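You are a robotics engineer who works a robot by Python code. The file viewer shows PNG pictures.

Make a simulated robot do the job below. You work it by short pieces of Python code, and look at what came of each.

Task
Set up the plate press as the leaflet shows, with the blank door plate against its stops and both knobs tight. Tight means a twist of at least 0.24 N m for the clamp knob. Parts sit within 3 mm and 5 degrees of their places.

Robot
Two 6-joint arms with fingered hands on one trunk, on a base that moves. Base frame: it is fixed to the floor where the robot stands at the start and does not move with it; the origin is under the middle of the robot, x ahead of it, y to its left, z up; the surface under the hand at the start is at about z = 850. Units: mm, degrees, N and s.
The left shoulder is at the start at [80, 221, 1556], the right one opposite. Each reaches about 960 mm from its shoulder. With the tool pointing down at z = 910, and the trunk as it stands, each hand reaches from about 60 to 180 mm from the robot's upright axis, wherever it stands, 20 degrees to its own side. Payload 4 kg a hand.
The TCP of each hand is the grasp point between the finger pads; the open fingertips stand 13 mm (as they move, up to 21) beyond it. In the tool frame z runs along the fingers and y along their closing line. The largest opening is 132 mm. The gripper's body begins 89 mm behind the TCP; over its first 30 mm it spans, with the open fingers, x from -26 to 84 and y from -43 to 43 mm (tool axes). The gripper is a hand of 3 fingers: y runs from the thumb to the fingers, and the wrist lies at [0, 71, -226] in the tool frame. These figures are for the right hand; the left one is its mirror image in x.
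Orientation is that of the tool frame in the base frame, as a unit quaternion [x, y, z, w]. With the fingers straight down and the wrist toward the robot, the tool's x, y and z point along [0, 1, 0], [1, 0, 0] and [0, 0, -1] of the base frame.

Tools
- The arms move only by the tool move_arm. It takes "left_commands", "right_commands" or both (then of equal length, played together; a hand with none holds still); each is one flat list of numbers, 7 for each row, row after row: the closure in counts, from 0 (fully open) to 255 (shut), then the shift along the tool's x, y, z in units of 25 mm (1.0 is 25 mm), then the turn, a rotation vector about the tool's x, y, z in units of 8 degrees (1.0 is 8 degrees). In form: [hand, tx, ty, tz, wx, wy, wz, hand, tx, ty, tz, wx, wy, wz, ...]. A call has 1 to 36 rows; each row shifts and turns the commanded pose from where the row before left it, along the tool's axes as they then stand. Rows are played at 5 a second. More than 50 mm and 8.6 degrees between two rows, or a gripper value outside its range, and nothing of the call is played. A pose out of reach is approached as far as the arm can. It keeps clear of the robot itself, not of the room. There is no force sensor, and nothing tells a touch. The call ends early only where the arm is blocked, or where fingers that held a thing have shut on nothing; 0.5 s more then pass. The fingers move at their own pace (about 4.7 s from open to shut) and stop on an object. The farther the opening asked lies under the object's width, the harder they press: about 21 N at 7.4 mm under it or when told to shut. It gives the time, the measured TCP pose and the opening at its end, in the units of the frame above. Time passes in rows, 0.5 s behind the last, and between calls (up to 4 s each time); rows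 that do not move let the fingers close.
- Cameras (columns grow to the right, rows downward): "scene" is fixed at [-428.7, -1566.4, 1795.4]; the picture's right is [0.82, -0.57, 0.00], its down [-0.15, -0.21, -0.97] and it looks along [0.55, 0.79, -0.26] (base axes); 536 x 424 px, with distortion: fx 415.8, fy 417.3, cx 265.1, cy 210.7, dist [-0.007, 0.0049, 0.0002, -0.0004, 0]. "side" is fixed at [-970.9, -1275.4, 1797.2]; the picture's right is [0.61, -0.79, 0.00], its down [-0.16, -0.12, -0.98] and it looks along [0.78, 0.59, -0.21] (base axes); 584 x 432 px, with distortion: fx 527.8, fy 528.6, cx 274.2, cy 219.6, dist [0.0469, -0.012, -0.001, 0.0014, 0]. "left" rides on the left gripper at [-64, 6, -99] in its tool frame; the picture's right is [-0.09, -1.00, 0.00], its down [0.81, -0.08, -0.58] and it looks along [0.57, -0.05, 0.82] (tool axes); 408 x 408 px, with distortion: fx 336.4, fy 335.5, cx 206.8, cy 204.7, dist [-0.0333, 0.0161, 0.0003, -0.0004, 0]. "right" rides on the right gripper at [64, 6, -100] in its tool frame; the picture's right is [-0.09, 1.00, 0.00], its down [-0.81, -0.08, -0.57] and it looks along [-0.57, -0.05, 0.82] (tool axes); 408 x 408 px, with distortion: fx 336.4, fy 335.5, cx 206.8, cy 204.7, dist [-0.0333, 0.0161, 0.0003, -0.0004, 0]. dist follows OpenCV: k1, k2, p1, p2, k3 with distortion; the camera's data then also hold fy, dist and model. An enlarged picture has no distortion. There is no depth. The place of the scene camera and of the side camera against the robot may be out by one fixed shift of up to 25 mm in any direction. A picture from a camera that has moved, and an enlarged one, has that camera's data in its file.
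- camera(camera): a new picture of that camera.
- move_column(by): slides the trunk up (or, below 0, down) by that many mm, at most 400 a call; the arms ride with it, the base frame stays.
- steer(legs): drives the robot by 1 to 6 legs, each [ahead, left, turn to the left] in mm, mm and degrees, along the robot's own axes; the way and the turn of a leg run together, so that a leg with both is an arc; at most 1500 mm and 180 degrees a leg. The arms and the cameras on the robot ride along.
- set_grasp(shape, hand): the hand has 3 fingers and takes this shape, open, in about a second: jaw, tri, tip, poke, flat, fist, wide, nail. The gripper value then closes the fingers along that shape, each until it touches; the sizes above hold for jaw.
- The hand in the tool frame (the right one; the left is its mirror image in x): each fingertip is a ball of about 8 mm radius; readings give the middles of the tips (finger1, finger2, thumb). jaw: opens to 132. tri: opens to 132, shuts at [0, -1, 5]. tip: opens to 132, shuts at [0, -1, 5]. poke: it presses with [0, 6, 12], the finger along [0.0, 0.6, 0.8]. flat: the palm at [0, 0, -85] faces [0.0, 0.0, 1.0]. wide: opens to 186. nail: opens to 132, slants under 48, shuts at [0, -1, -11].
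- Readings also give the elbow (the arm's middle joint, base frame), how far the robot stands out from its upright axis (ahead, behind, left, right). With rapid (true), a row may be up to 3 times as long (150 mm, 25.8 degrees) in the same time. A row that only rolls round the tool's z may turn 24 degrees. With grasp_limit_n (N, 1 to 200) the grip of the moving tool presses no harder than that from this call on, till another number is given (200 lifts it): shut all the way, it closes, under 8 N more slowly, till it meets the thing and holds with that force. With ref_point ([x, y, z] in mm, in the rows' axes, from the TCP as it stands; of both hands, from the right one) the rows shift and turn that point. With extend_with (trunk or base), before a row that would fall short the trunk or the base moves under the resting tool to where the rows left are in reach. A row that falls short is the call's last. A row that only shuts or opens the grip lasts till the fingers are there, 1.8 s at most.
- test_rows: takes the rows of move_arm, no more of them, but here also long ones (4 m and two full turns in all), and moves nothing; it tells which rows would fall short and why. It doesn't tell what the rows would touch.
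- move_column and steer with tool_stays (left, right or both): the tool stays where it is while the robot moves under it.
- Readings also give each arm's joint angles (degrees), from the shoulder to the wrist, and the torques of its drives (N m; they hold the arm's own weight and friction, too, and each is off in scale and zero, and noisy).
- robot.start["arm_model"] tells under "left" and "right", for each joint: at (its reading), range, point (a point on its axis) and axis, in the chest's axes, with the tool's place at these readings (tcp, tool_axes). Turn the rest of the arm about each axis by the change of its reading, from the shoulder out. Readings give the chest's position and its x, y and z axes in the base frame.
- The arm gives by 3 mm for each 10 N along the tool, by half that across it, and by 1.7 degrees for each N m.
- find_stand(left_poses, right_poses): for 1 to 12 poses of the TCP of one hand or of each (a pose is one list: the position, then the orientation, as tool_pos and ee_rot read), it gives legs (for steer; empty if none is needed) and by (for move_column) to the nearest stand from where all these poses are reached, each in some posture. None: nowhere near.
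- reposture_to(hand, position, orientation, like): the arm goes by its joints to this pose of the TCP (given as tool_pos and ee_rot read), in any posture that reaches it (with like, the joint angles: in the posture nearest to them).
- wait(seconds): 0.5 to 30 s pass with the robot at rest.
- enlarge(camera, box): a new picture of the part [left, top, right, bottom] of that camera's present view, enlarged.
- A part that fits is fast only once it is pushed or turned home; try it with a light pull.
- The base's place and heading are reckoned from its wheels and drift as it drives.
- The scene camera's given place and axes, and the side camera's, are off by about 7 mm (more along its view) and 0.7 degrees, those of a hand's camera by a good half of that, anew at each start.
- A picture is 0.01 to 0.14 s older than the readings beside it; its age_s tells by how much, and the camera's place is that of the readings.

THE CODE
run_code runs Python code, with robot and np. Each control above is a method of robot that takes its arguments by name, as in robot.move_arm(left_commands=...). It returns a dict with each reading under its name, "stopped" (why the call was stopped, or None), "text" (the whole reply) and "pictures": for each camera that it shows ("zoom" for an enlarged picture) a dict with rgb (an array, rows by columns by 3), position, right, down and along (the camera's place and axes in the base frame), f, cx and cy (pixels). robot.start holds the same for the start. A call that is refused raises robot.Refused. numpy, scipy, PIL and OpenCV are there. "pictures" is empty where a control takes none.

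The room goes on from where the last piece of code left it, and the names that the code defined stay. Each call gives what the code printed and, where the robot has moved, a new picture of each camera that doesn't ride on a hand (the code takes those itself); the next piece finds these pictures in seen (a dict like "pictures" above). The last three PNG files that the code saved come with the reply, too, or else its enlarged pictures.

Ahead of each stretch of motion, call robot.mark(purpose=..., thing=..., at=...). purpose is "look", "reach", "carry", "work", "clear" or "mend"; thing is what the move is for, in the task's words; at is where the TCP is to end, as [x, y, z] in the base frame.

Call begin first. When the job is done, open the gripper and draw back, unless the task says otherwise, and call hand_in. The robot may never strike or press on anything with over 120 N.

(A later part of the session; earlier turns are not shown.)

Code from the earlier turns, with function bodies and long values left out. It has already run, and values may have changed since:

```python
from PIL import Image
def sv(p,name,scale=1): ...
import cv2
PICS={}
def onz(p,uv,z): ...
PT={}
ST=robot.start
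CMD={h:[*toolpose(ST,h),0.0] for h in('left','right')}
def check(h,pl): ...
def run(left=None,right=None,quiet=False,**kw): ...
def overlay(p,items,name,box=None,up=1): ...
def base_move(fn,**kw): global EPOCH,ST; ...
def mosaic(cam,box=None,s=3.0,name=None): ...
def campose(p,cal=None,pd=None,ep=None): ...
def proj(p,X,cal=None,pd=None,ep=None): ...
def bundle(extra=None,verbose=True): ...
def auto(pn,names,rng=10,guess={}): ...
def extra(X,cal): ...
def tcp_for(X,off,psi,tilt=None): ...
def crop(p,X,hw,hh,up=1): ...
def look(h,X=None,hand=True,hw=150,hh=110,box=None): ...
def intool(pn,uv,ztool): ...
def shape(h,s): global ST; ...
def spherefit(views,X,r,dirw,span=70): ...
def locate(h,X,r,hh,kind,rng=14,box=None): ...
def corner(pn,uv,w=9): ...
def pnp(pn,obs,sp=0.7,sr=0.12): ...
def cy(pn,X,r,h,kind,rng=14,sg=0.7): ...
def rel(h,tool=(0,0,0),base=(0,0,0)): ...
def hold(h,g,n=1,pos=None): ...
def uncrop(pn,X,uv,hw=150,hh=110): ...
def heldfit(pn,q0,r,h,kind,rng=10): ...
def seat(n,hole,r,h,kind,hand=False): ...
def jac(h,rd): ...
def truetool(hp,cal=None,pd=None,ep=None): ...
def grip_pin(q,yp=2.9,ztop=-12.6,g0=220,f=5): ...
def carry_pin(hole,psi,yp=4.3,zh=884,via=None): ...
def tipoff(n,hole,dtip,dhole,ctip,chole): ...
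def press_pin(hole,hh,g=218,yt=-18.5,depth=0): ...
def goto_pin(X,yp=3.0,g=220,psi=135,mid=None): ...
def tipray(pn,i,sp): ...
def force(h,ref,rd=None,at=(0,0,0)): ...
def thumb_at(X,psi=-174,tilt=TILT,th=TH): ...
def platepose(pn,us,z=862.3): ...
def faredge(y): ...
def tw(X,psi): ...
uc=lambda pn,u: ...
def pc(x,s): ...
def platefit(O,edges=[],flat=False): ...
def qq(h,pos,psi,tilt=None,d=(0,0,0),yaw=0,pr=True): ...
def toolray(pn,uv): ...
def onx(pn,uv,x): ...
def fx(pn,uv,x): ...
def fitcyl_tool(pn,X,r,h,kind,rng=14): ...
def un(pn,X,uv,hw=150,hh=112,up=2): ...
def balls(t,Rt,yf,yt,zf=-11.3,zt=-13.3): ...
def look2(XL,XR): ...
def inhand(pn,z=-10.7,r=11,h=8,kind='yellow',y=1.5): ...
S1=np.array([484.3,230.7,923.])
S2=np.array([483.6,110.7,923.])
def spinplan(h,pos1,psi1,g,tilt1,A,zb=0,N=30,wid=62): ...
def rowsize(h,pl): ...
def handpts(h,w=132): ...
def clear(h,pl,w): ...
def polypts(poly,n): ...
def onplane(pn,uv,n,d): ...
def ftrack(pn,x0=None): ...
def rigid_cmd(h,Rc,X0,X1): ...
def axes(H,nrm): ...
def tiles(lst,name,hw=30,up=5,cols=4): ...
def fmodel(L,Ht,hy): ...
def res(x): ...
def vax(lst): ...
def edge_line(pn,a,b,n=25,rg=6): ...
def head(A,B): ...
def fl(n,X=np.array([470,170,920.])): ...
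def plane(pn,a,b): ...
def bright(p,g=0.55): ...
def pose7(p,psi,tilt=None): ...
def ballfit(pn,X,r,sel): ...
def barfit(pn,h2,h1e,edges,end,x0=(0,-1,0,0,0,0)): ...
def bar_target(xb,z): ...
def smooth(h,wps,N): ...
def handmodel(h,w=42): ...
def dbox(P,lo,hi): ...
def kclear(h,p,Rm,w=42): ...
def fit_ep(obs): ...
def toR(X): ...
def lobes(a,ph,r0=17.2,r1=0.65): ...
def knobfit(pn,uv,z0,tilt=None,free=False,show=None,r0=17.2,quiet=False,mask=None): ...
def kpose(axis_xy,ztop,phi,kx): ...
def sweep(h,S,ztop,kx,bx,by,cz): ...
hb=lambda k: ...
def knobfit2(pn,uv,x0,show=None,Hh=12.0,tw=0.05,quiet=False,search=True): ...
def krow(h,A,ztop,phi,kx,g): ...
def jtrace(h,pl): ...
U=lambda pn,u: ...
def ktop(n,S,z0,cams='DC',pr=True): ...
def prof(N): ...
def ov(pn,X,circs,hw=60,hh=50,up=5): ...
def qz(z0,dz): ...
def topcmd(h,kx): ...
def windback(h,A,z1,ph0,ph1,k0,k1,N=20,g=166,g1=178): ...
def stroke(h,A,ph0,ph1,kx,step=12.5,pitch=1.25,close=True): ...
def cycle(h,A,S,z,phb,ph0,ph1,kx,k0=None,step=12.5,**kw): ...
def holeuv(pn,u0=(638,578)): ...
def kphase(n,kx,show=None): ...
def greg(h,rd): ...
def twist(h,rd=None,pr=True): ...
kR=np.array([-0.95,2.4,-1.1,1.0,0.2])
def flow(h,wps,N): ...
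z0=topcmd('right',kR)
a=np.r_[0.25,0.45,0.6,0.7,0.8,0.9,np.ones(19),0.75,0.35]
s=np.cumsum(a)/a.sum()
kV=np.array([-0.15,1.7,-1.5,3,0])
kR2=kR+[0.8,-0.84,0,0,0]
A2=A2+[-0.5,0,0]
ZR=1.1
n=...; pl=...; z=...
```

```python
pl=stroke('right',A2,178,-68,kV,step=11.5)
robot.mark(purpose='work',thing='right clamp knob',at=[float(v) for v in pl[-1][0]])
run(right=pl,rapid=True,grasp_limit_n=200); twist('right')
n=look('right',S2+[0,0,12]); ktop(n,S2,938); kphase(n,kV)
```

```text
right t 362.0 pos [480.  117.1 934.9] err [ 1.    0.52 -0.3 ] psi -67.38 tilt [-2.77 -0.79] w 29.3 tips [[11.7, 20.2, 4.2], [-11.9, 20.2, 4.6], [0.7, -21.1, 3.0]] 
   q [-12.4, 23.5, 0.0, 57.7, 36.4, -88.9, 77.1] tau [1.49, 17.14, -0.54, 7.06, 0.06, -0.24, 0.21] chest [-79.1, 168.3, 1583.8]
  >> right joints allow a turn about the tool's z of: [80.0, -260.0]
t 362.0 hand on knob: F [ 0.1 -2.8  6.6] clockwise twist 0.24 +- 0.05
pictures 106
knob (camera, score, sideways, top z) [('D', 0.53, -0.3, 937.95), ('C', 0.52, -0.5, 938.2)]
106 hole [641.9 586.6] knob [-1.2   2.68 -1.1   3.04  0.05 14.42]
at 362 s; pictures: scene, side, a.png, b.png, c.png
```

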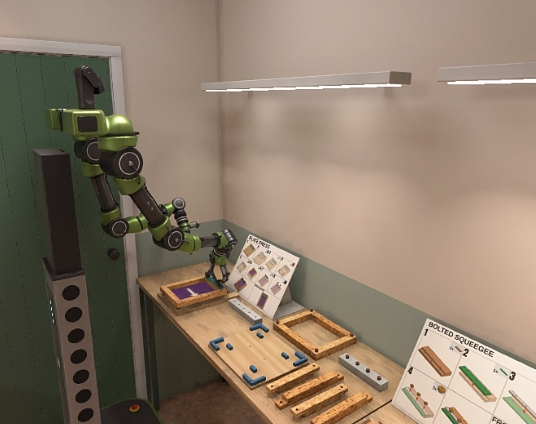

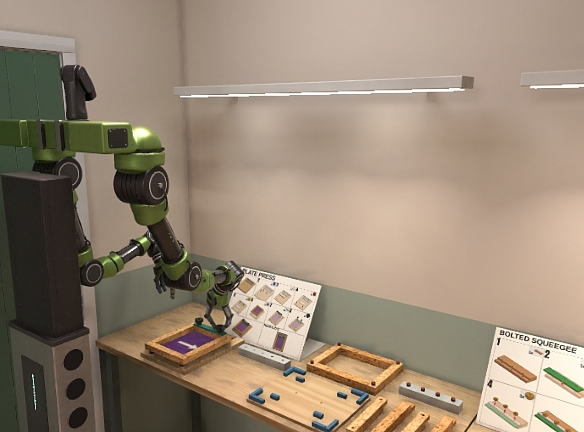

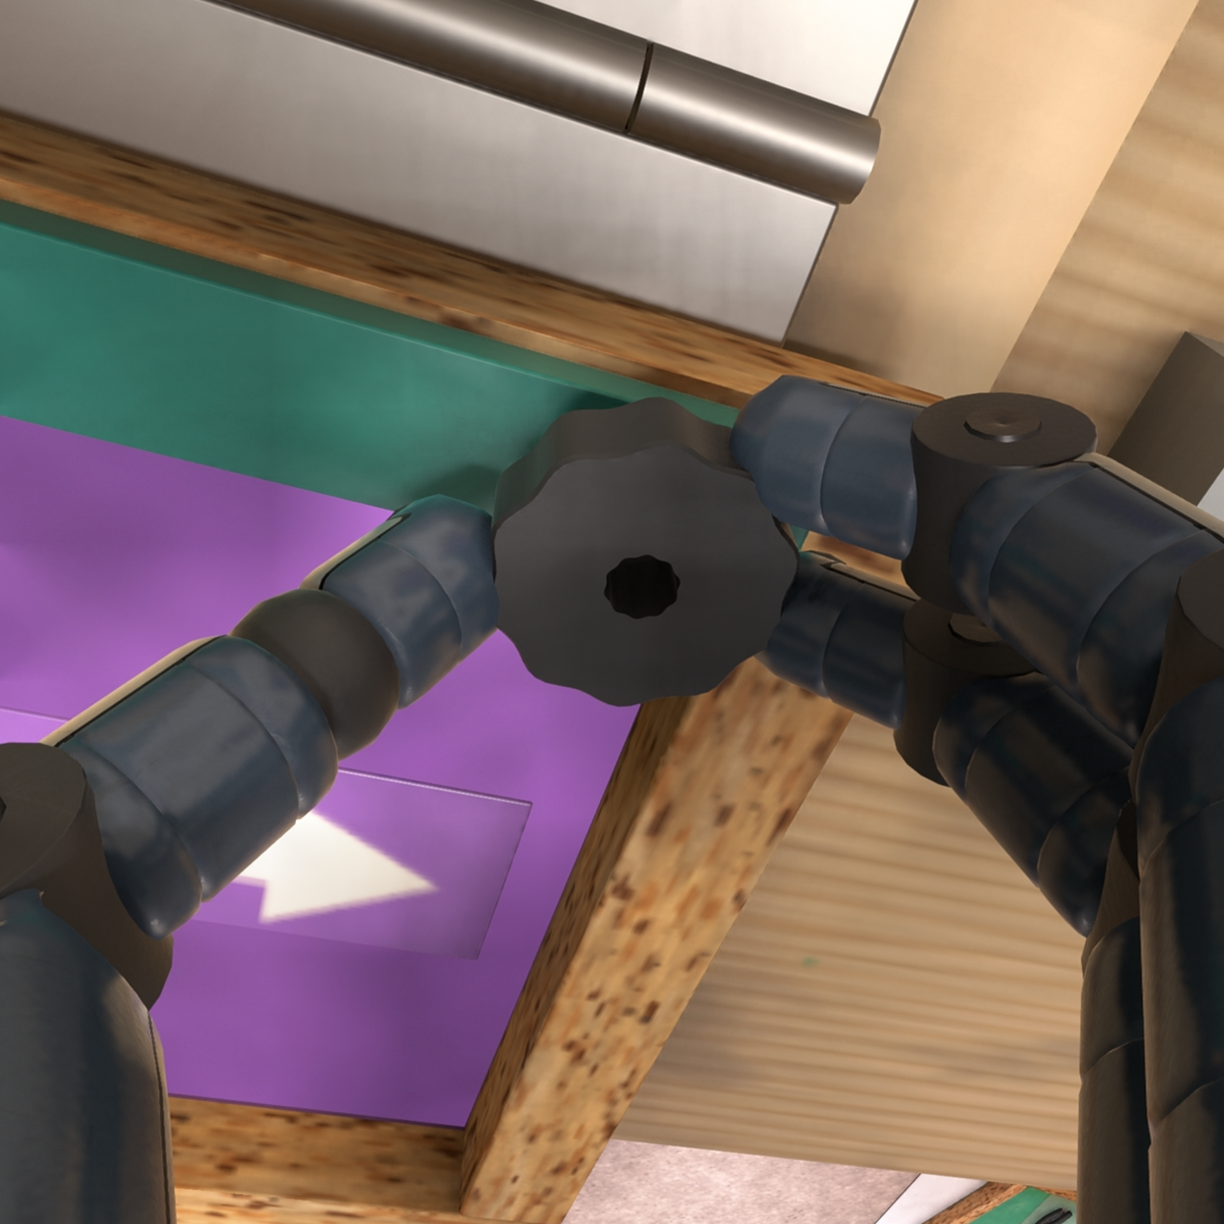

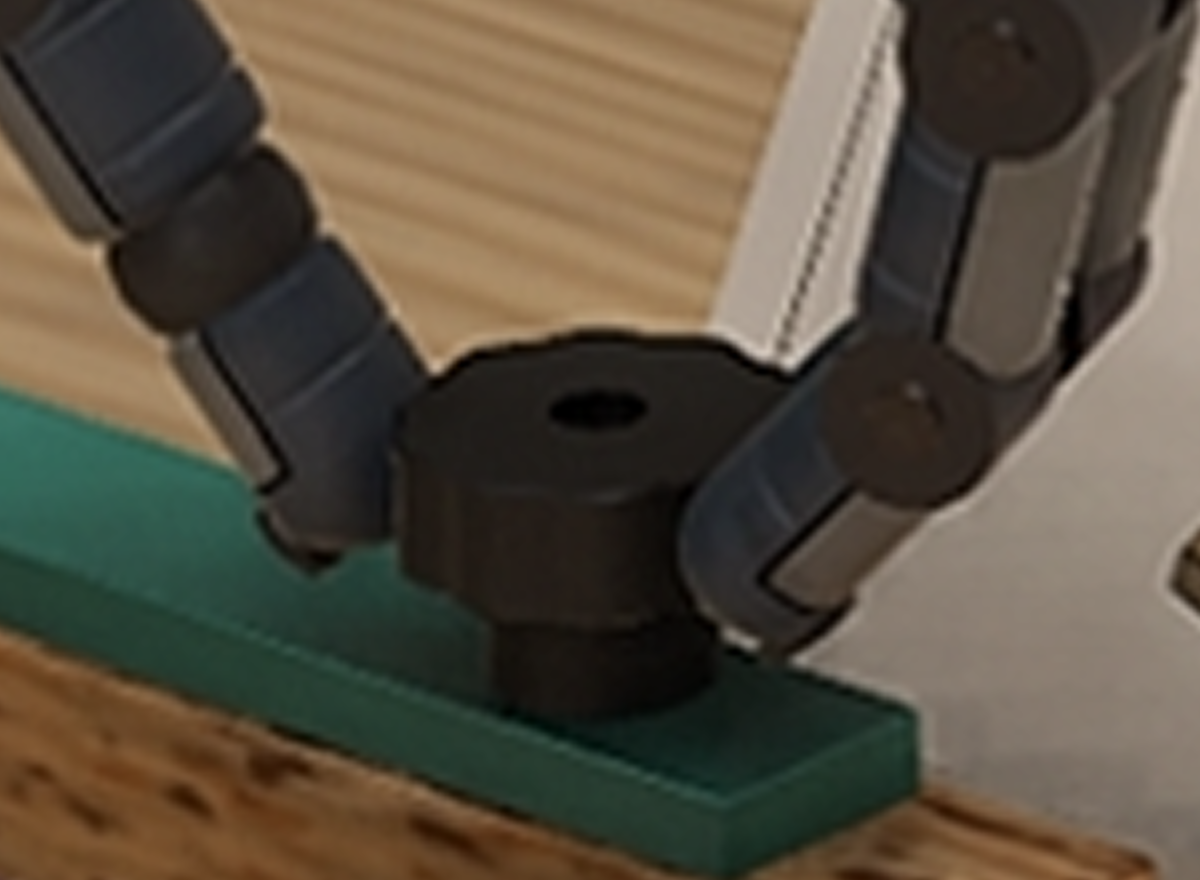

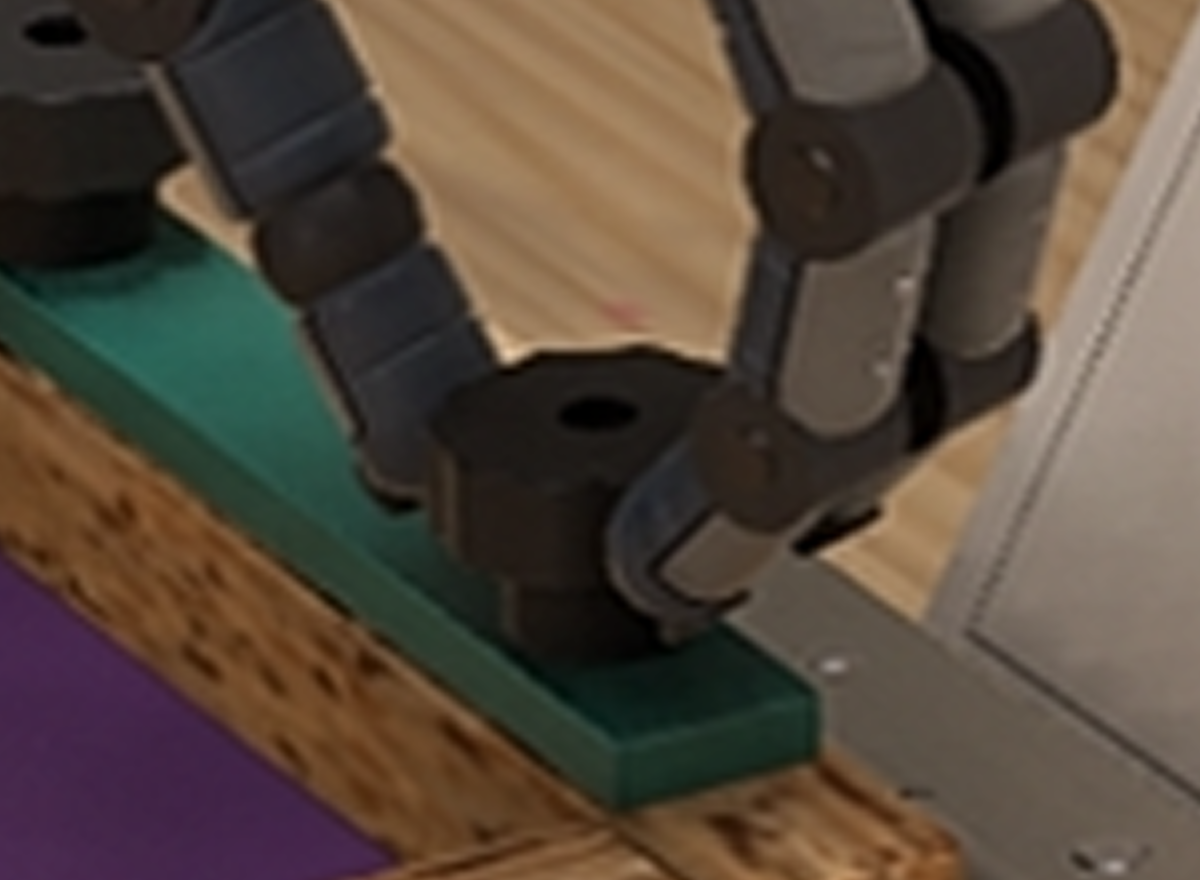

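```python
z0=topcmd('right',kV)
pl=[krow('right',A2,z0,-68-20*x,kV,255) for x in prof(5)]
robot.mark(purpose='work',thing='right clamp knob',at=[float(v) for v in pl[-1][0]])
run(right=pl); twist('right')
n=look('right',S2+[0,0,12]); ktop(n,S2,938); kphase(n,kV)
```

```text
right t 363.4 pos [482.1 117.  935. ] err [ 2.54  0.36 -0.2 ] psi -87.25 tilt [-2.87 -0.07] w 29.3 tips [[12.1, 20.3, 4.0], [-11.9, 22.0, 5.2], [0.7, -21.1, 3.0]] 
   q [-12.4, 19.6, 0.0, 63.6, 37.3, -78.5, 93.9] tau [0.77, 17.67, -0.52, 7.16, 0.03, 0.36, 0.11] chest [-79.8, 168.3, 1584.3]
  >> right joints allow a turn about the tool's z of: [60.0, -100.0]
t 363.4 hand on knob: F [ 1.5 -1.6  5. ] clockwise twist 0.35 +- 0.05
pictures 107
knob (camera, score, sideways, top z) [('D', 0.53, -0.3, 937.95), ('C', -0.11, -3.2, 939.9)]
107 hole [642.4 587.7] knob [-1.06  2.83 -1.62  3.01  0.05 12.5 ]
at 363 s; pictures: scene, side, a.png, b.png, c.png
```

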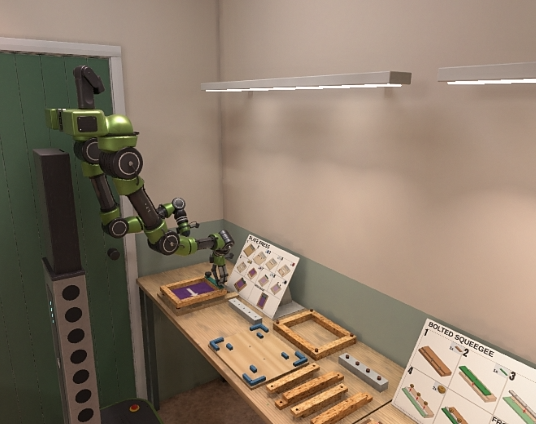

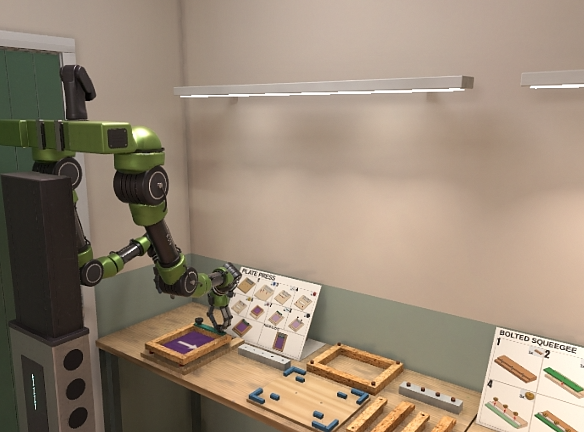

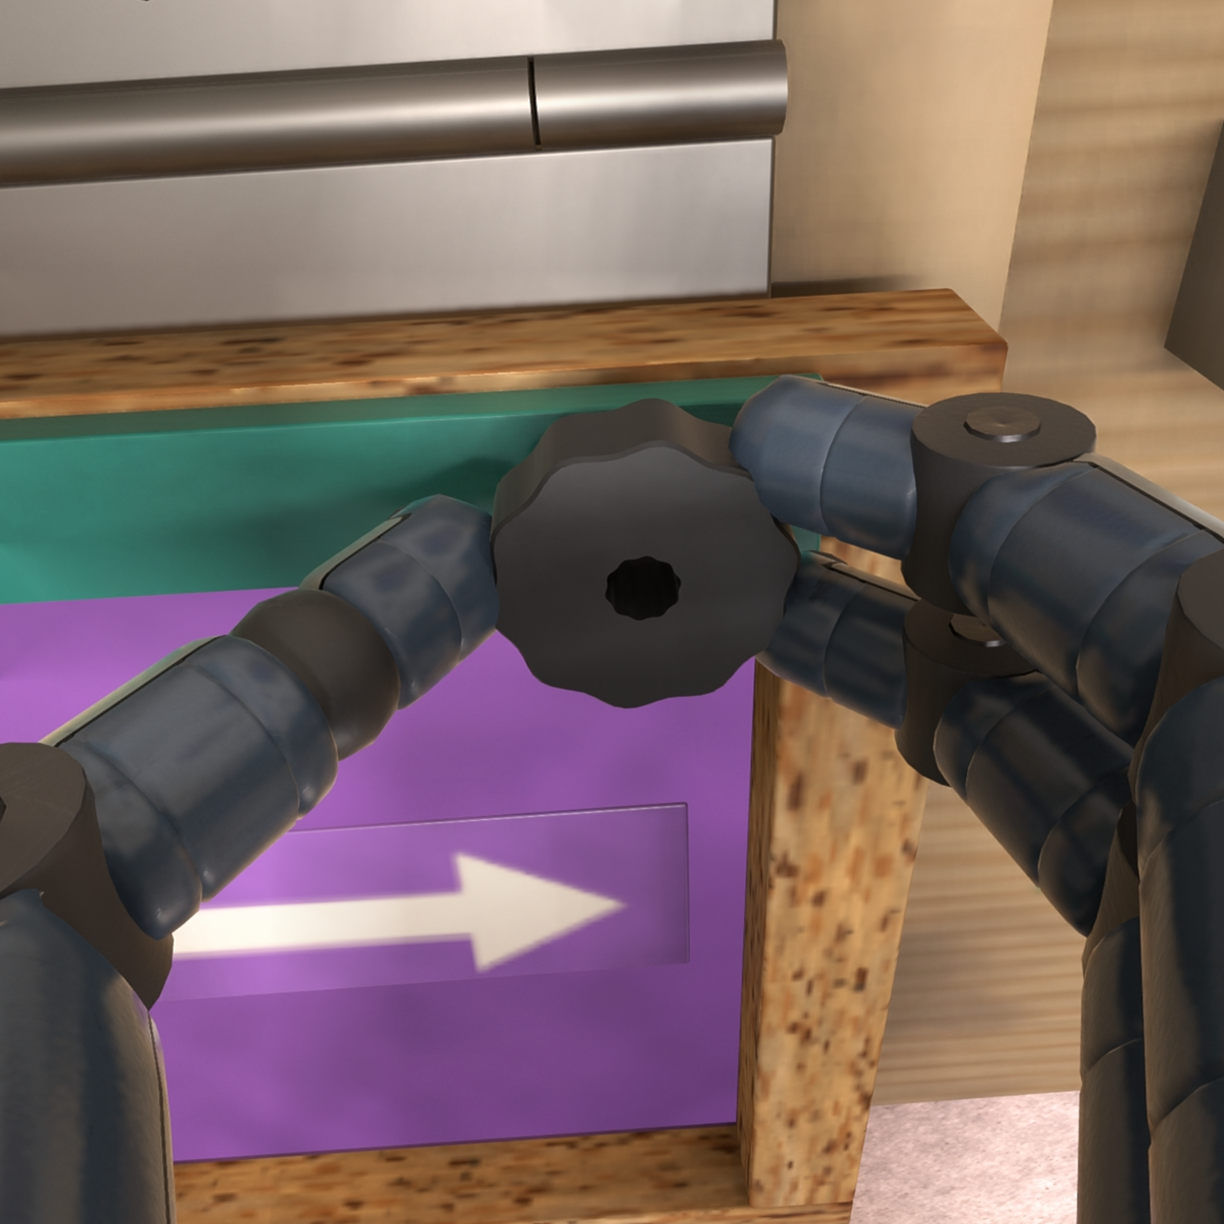

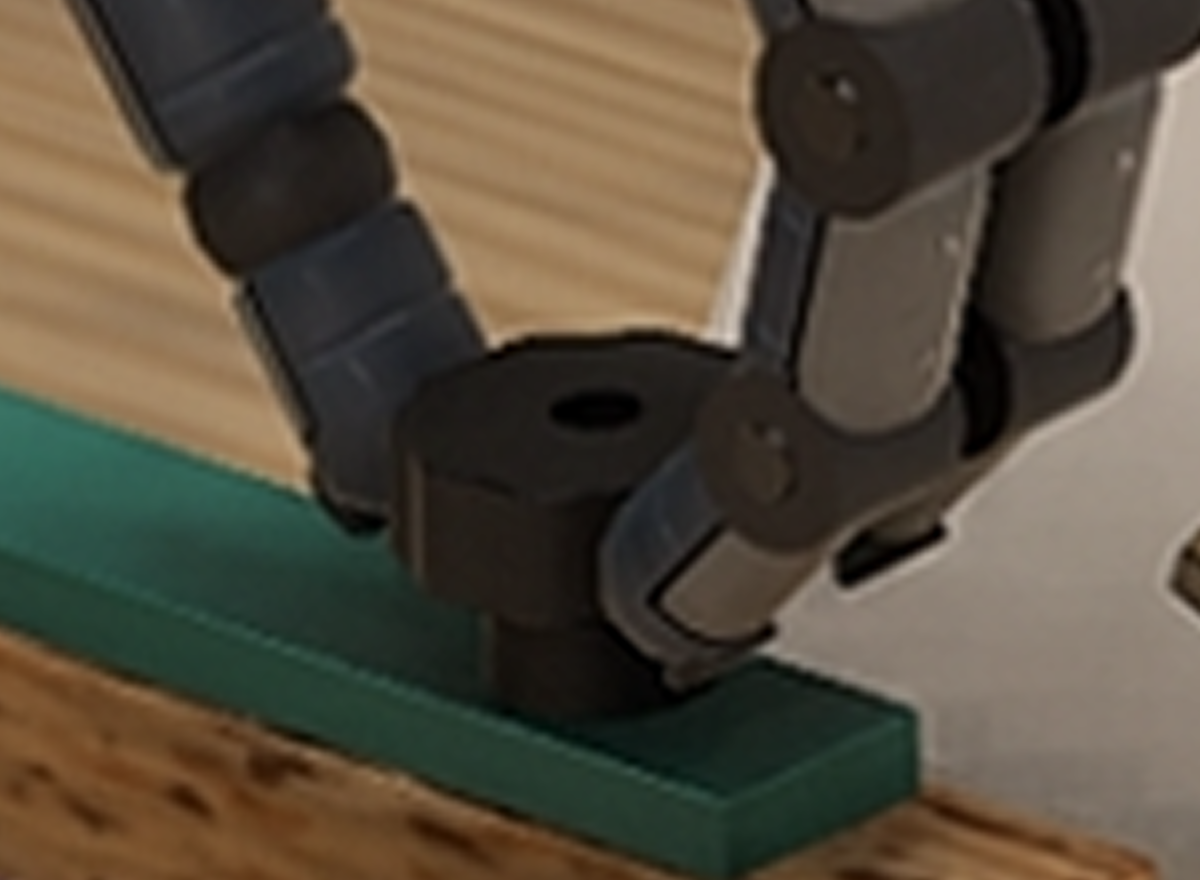

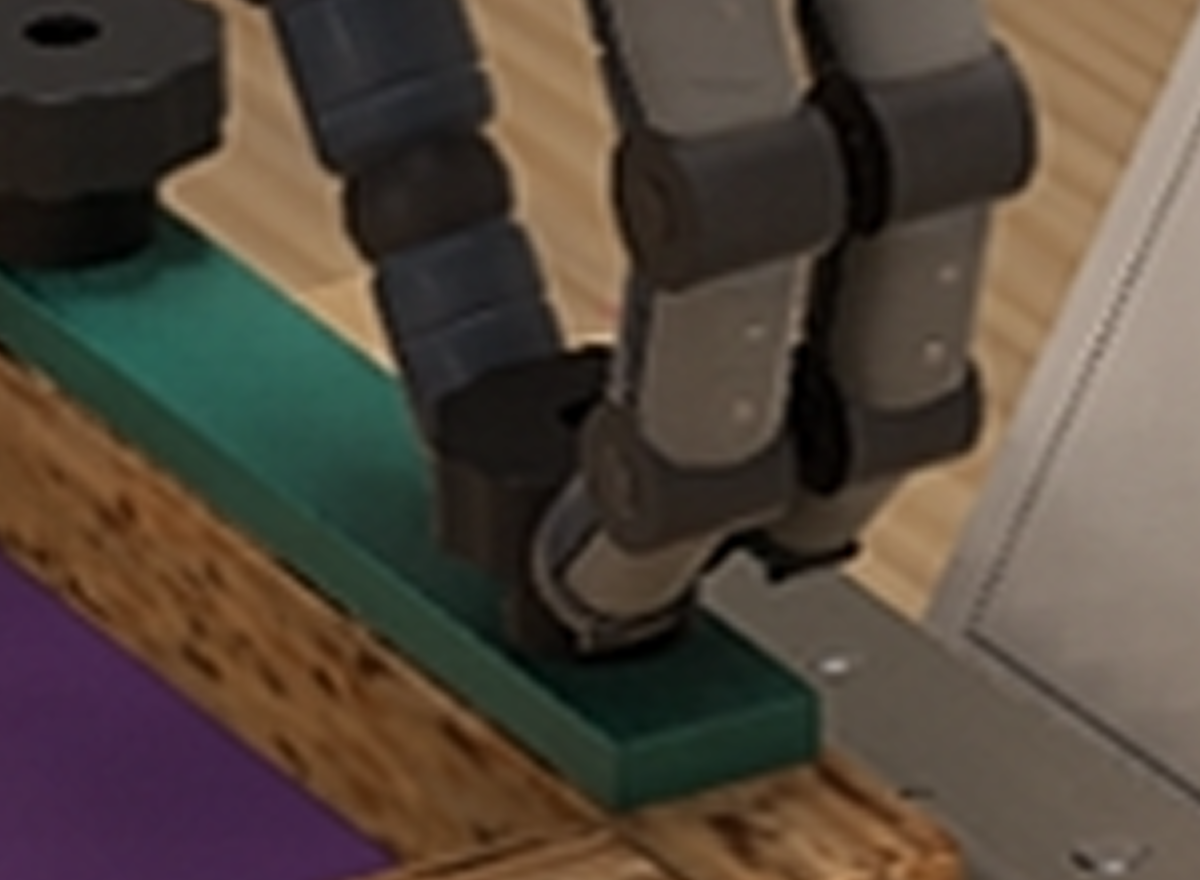

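```python
pl=[krow('right',A2,z0,-88-15*x,kV,255) for x in prof(4)]
robot.mark(purpose='work',thing='right clamp knob',at=[float(v) for v in pl[-1][0]])
run(right=pl); twist('right')
n=look('right',S2+[0,0,12]); ktop(n,S2,938); kphase(n,kV)
```

```text
right t 364.6 pos [482.7 117.1 935.5] err [2.72 0.54 0.3 ] psi -102.06 tilt [-2.81  0.64] w 29.1 tips [[11.6, 21.8, 5.0], [-11.9, 22.0, 5.2], [0.7, -21.1, 3.0]] 
   q [-12.9, 17.0, 0.0, 67.5, 35.3, -70.4, 107.4] tau [-0.2, 14.66, -0.48, 7.24, 0.41, 0.03, 0.46] chest [-79.7, 168.0, 1585.3]
  >> right joints allow a turn about the tool's z of: [50.0, -100.0]
t 364.6 hand on knob: F [-1.5 -0.2  4.9] clockwise twist 0.53 +- 0.05
pictures 108
knob (camera, score, sideways, top z) [('D', 0.11, -3.0, 938.1), ('C', 0.0, -0.0, 940.65)]
108 hole [645.6 590.7] knob [-2.    3.17 -0.92  3.01 -0.01  8.4 ]
at 365 s; pictures: scene, side, a.png, b.png, c.png
```

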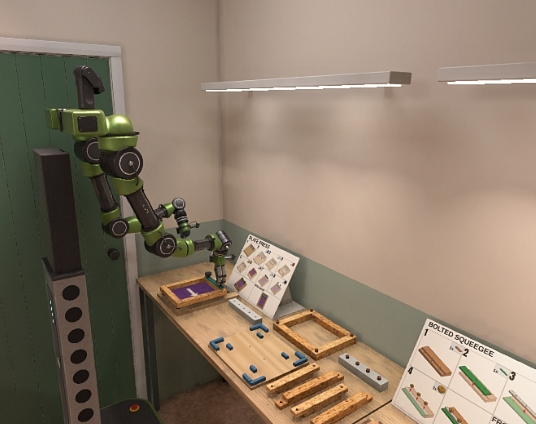

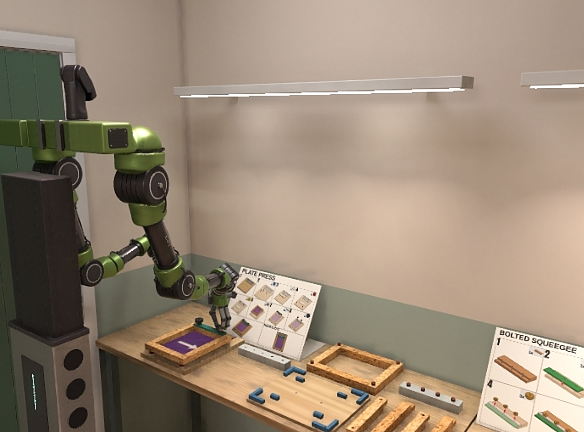

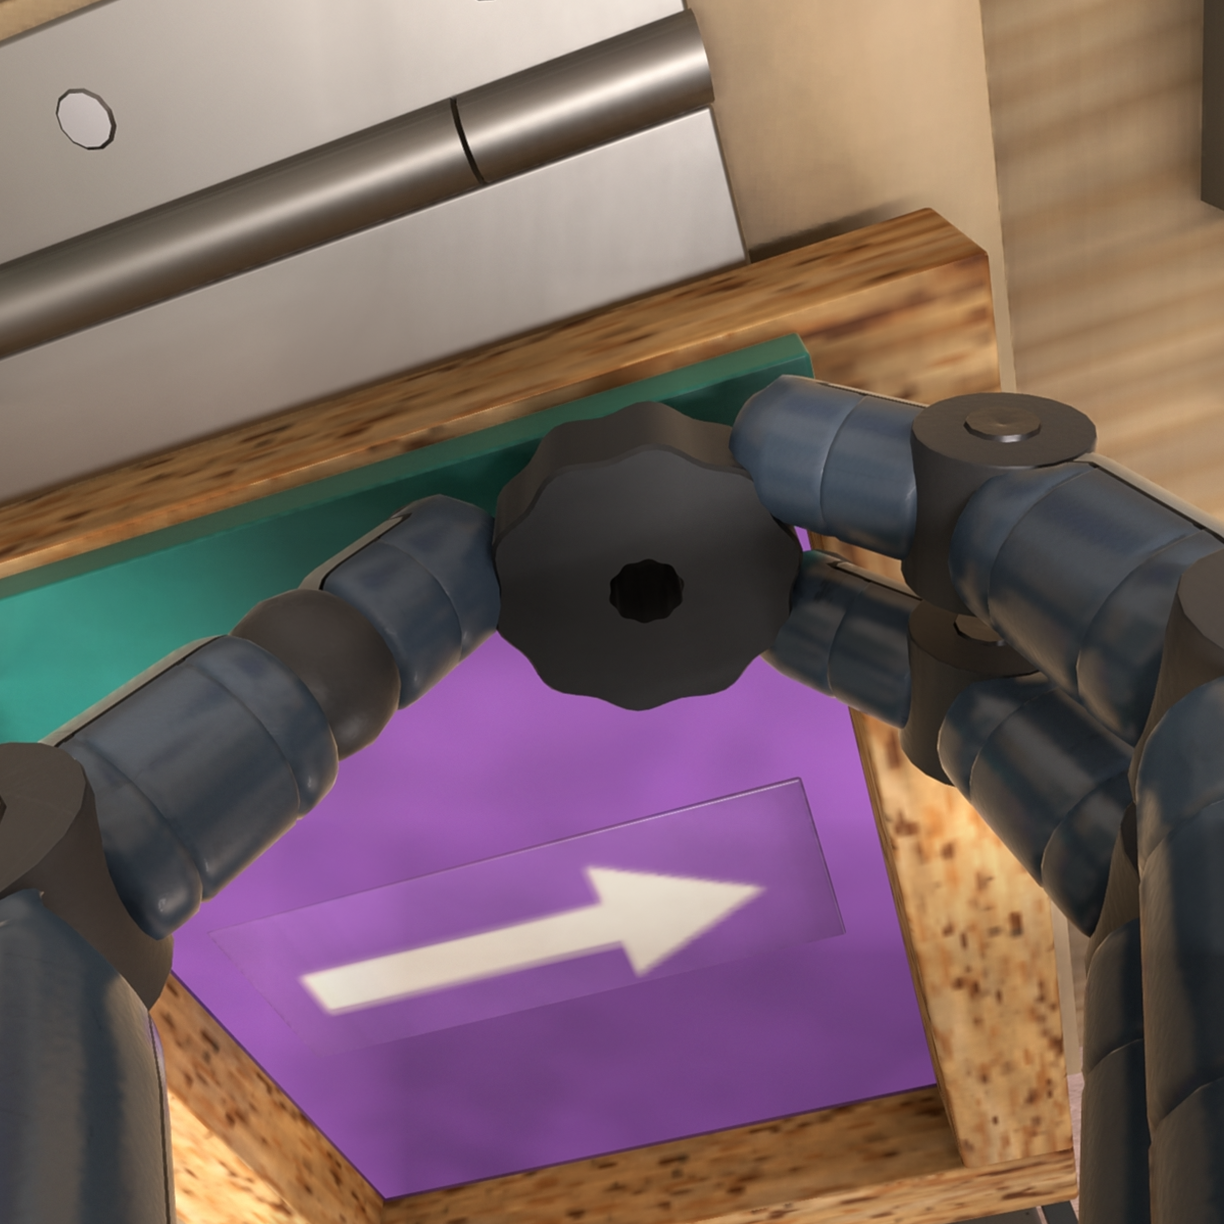

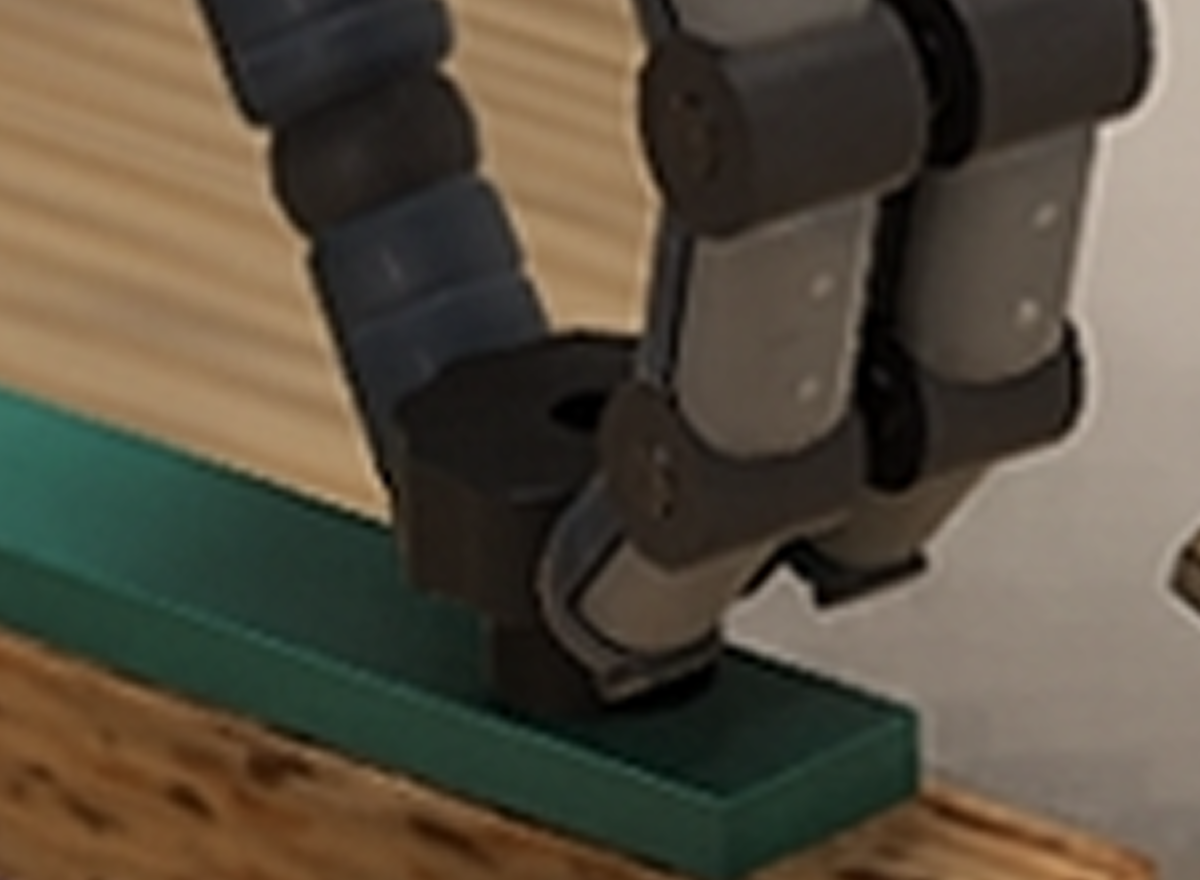

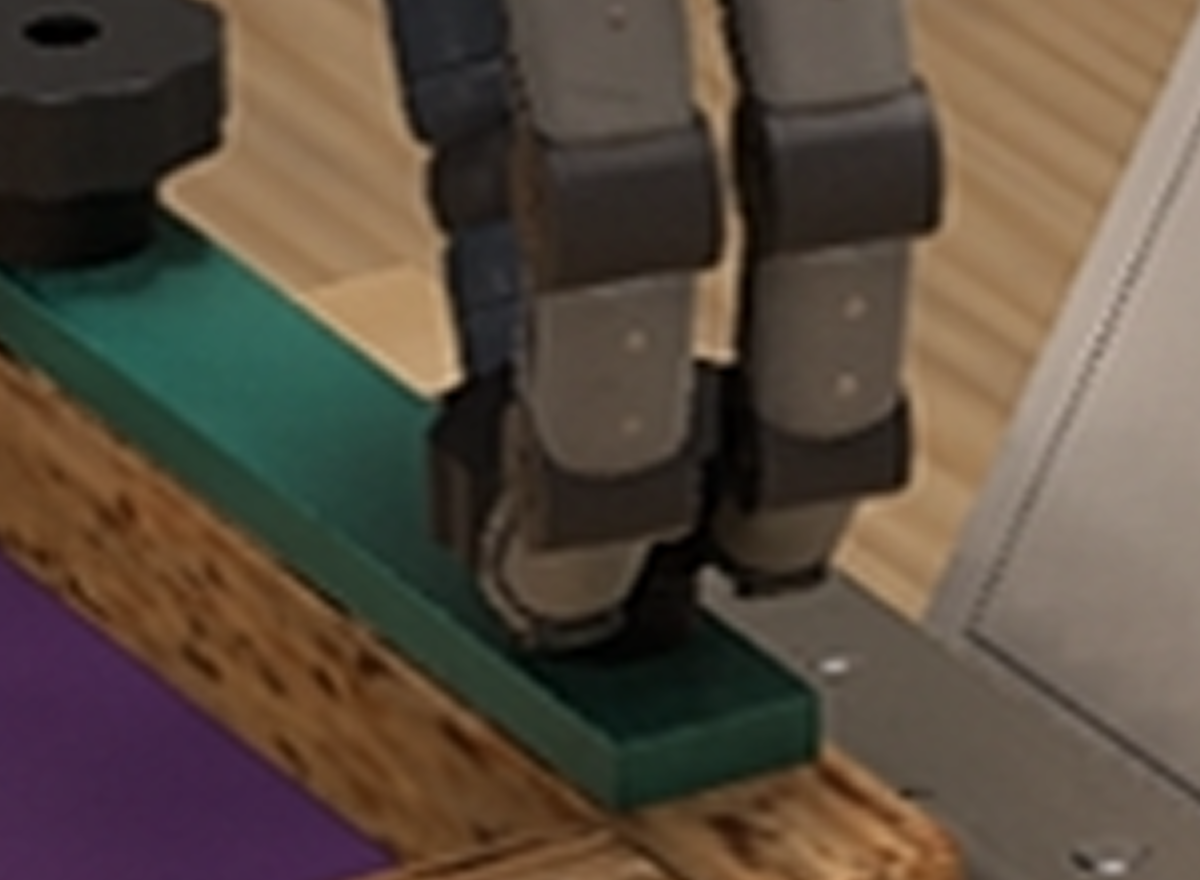

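```python
p0=CMD['right'][0]; RPARK=np.array([385,-70,1075.])
robot.mark(purpose='clear',thing='right clamp knob',at=RPARK.tolist())
h0=hold('right',160); g0=CMD['right'][2]; CMD['right'][2]=160
pl=h0+smooth('right',[(p0+[0,-1,32],-105,145),(p0+[-30,-60,90],-120,100,[-1,0,0]),(RPARK,-150,60,[0,0,0])],14); CMD['right'][2]=g0
check('right',pl); print(rowsize('right',pl))
run(right=pl)
n=look('right',(S1+S2)/2+[-60,0,-20],hw=480,hh=330); ktop(n,S1,938); ktop(n,S2,938)
```

```text
right rows 15 margins [46 45 43 41 40 39 38 37 36 36 34 32 30 29 29] q end [  9.78  -5.83   0.   117.59  24.47 -79.79 143.31]
every row is in reach
(np.float64(28.202816670686538), np.float64(5.480115607748918))
right t 369.0 pos [ 386.   -70.7 1075.6] err [ 1.  -0.7  0.6] psi -149.75 tilt [-0.01 -0.26] w 102.2 tips [[12.2, 57.6, 5.1], [-13.1, 57.3, 5.3], [0.4, -59.6, 4.7]] 
   q [9.9, -6.1, 0.0, 118.4, 24.7, -80.1, 143.1] tau [0.39, 7.64, -0.58, 7.5, 0.1, 0.16, -0.07] chest [-81.8, 165.7, 1586.0]
  >> right joints allow a turn about the tool's z of: [20.0, -60.0]
pictures 109
knob (camera, score, sideways, top z) [('D', 0.64, -0.0, 938.2), ('C', -0.02, -0.5, 937.3)]
knob (camera, score, sideways, top z) [('D', 0.66, -0.2, 938.1), ('C', 0.63, -0.3, 938.35)]
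at 369 s; pictures: scene, side, a.png, b.png, c.png
```

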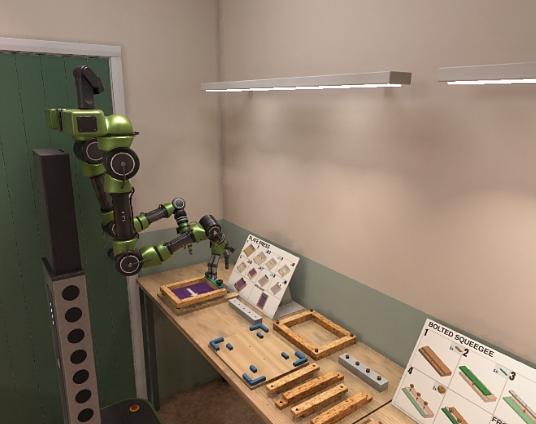

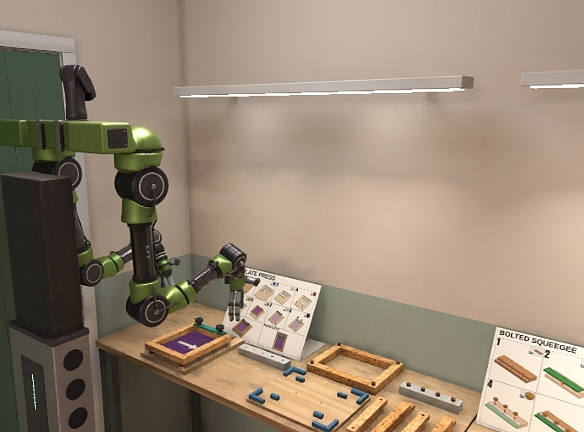

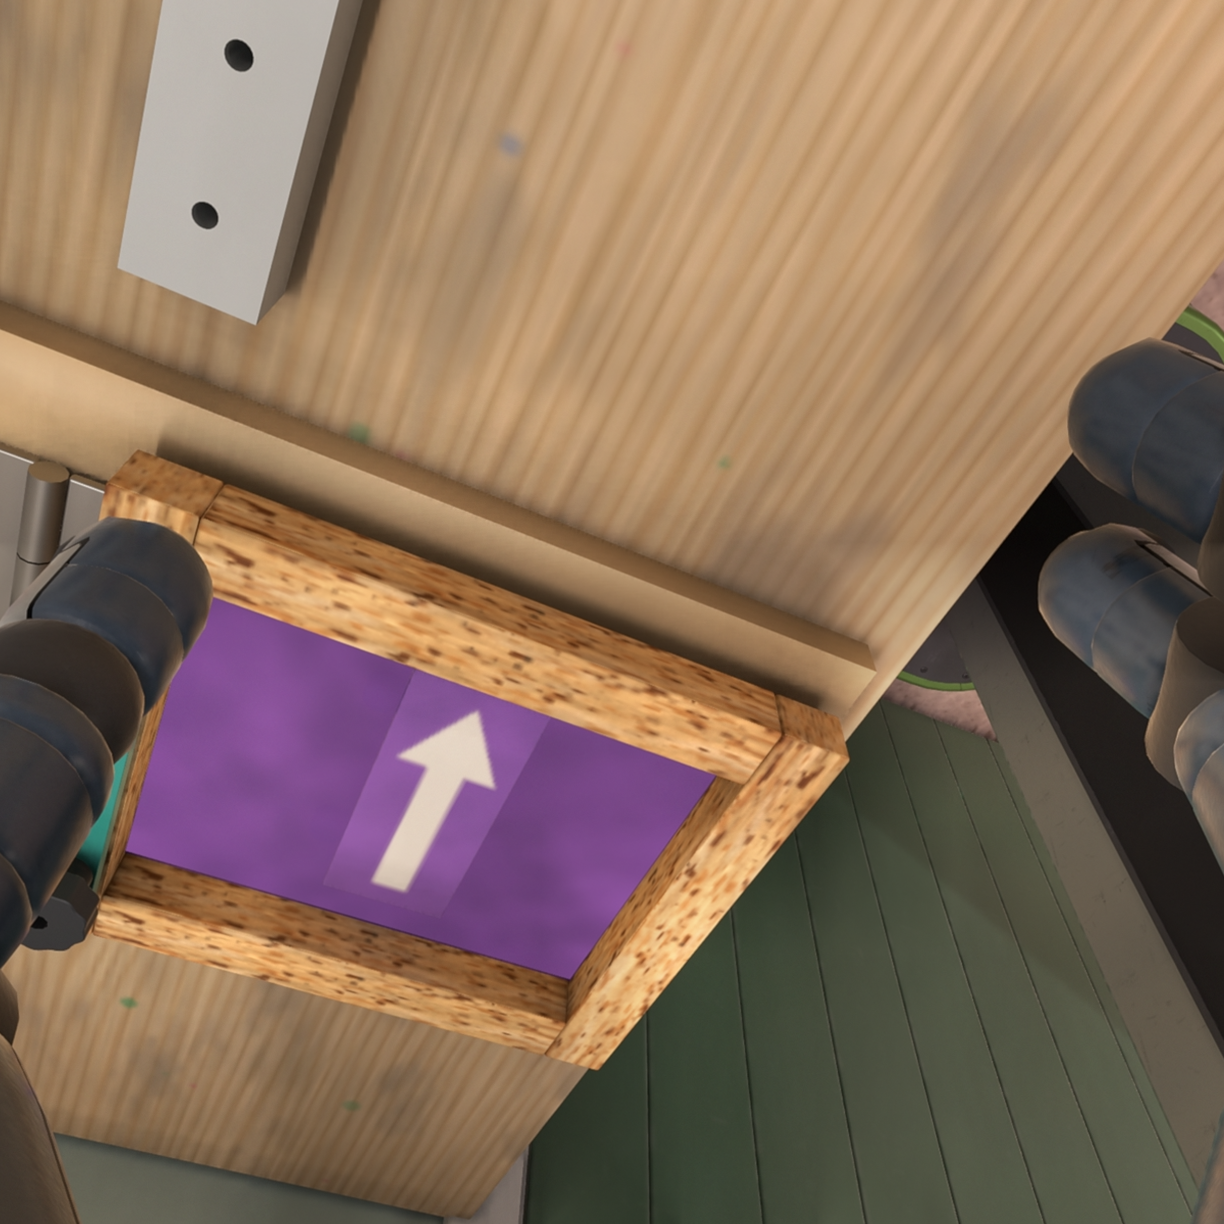

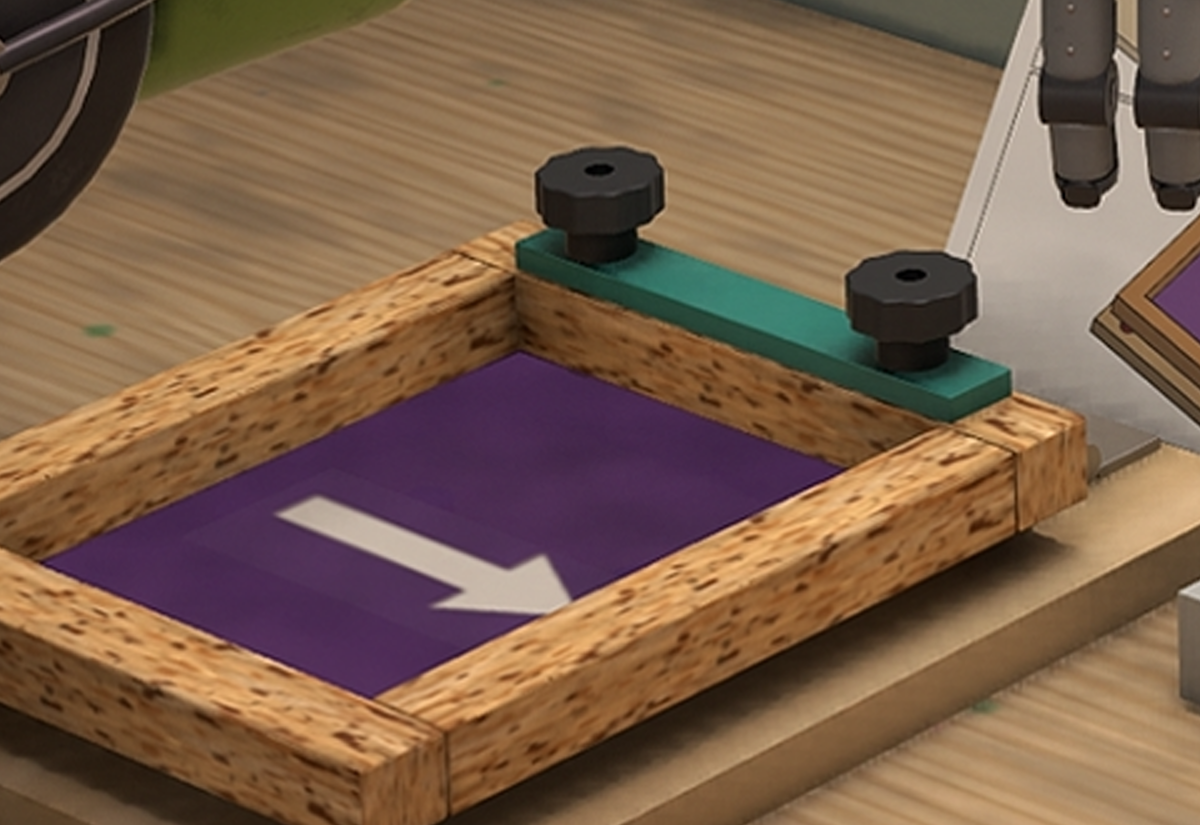

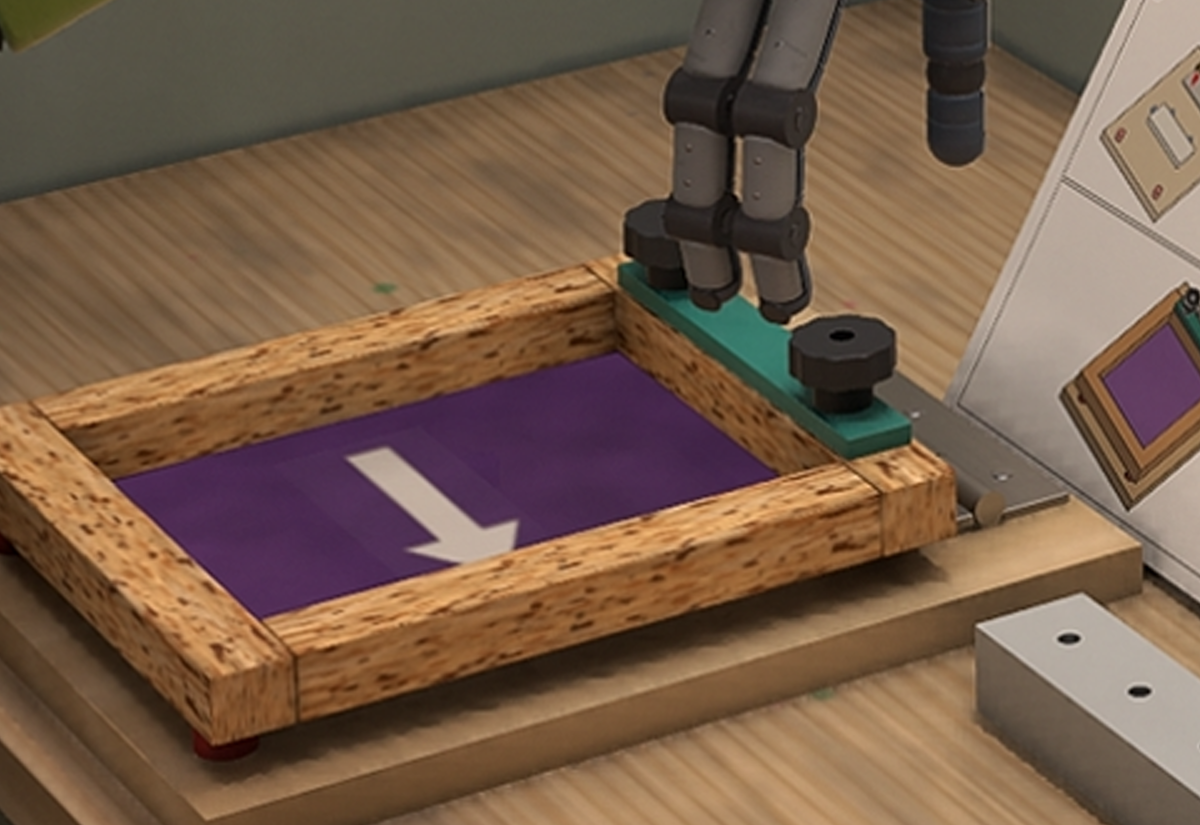

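```python
m=mosaic('scene',box=[150,225,310,330],s=6,name='fin'); sv(m,'a.png')
ims=[]
for c,b in(('scene',(130,200,536,424)),('side',(100,240,584,432))):
    a=robot.start['pictures'][c]['rgb'][b[1]:b[3],b[0]:b[2]]; z_=robot.camera(camera=c)['pictures'][c]['rgb'][b[1]:b[3],b[0]:b[2]]
    im=np.hstack([a,z_]); ims.append(cv2.resize(im,(1600,int(1600*im.shape[0]/im.shape[1])),interpolation=cv2.INTER_CUBIC))
Image.fromarray(np.vstack(ims)).save('b.png')
X=(S1+S2)/2+[-60,0,-20]
for nm,pn,uv,zz in(('board near right','C109',(206,820),868.15),('board far right','C109',(1142,546),868.15),('bar near right','D109',(946,398),914),('bar far right','D109',(1011,367),914),('bar near left','D109',(516,243),914),('frame far right','D109',(1086,421),906),('frame near right','D109',(362,770),906),('frame near right','C109',(213,676),906),('frame far right','C109',(955,477),906)):
    print(nm,onz(PICS[pn],uncrop(pn,X,uv,480,330),zz))
print(PT['bNR'],PT['bFR'])
sv(mosaic('left',s=2,name='finL'),'c.png'); print(ST['text'])
```

```text
board near right [226.43  47.64 868.15]
board far right [558.41  44.25 868.15]
bar near right [469.62  85.73 914.  ]
bar far right [495.04  85.4  914.  ]
bar near left [473.44 253.78 914.  ]
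frame far right [494.49  57.88 906.  ]
frame near right [236.7   63.39 906.  ]
frame near right [237.7  63.8 906. ]
frame far right [494.04  55.81 906.  ]
[226.9   47.53 868.15] [558.66  45.22 868.1 ]
time: 369.0
left_tool_pos: [441.8, 384.2, 1032.0]
left_ee_rot: [0.086, 0.992, 0.032, 0.084]
left_gripper_width: 63.5
left_shape: jaw
left_fingertips: [[-11.6, 40.1, 4.5], [11.9, 38.6, 5.2], [-0.1, -40.8, 4.4]]
left_joint angles: [6.9, 6.5, 0.0, 97.0, 37.6, -103.5, 78.5]
left_joint torques: [-2.25, 8.89, 1.42, 5.2, 0.45, -0.01, -0.27]
left_elbow: [75.8, 400.2, 1217.6]
right_tool_pos: [386.0, -70.7, 1075.6]
right_ee_rot: [0.867, -0.498, 0.002, -0.001]
right_gripper_width: 102.2
right_shape: jaw
right_fingertips: [[12.2, 57.6, 5.1], [-13.1, 57.3, 5.3], [0.4, -59.6, 4.7]]
right_joint angles: [9.9, -6.1, 0.0, 118.4, 24.7, -80.1, 143.1]
right_joint torques: [0.39, 7.64, -0.58, 7.5, 0.1, 0.16, -0.07]
right_elbow: [-5.3, -49.6, 1207.2]
right joints allow a turn about the tool's z of: [20.0, -60.0]
trunk travel left (down, up): [-838.0, 2.0]
robot x, y, heading: [-79.6, 167.2, 0.5]
stands out: [596.0, 290.0, 327.0, 334.0]
chest position: [-81.8, 165.7, 1586.0]
chest axes: [[1.0, 0.008, -0.0018], [-0.008, 1.0, 0.0], [0.0018, 0.0, 1.0]]
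at 369 s; pictures: a.png, b.png, c.png
```

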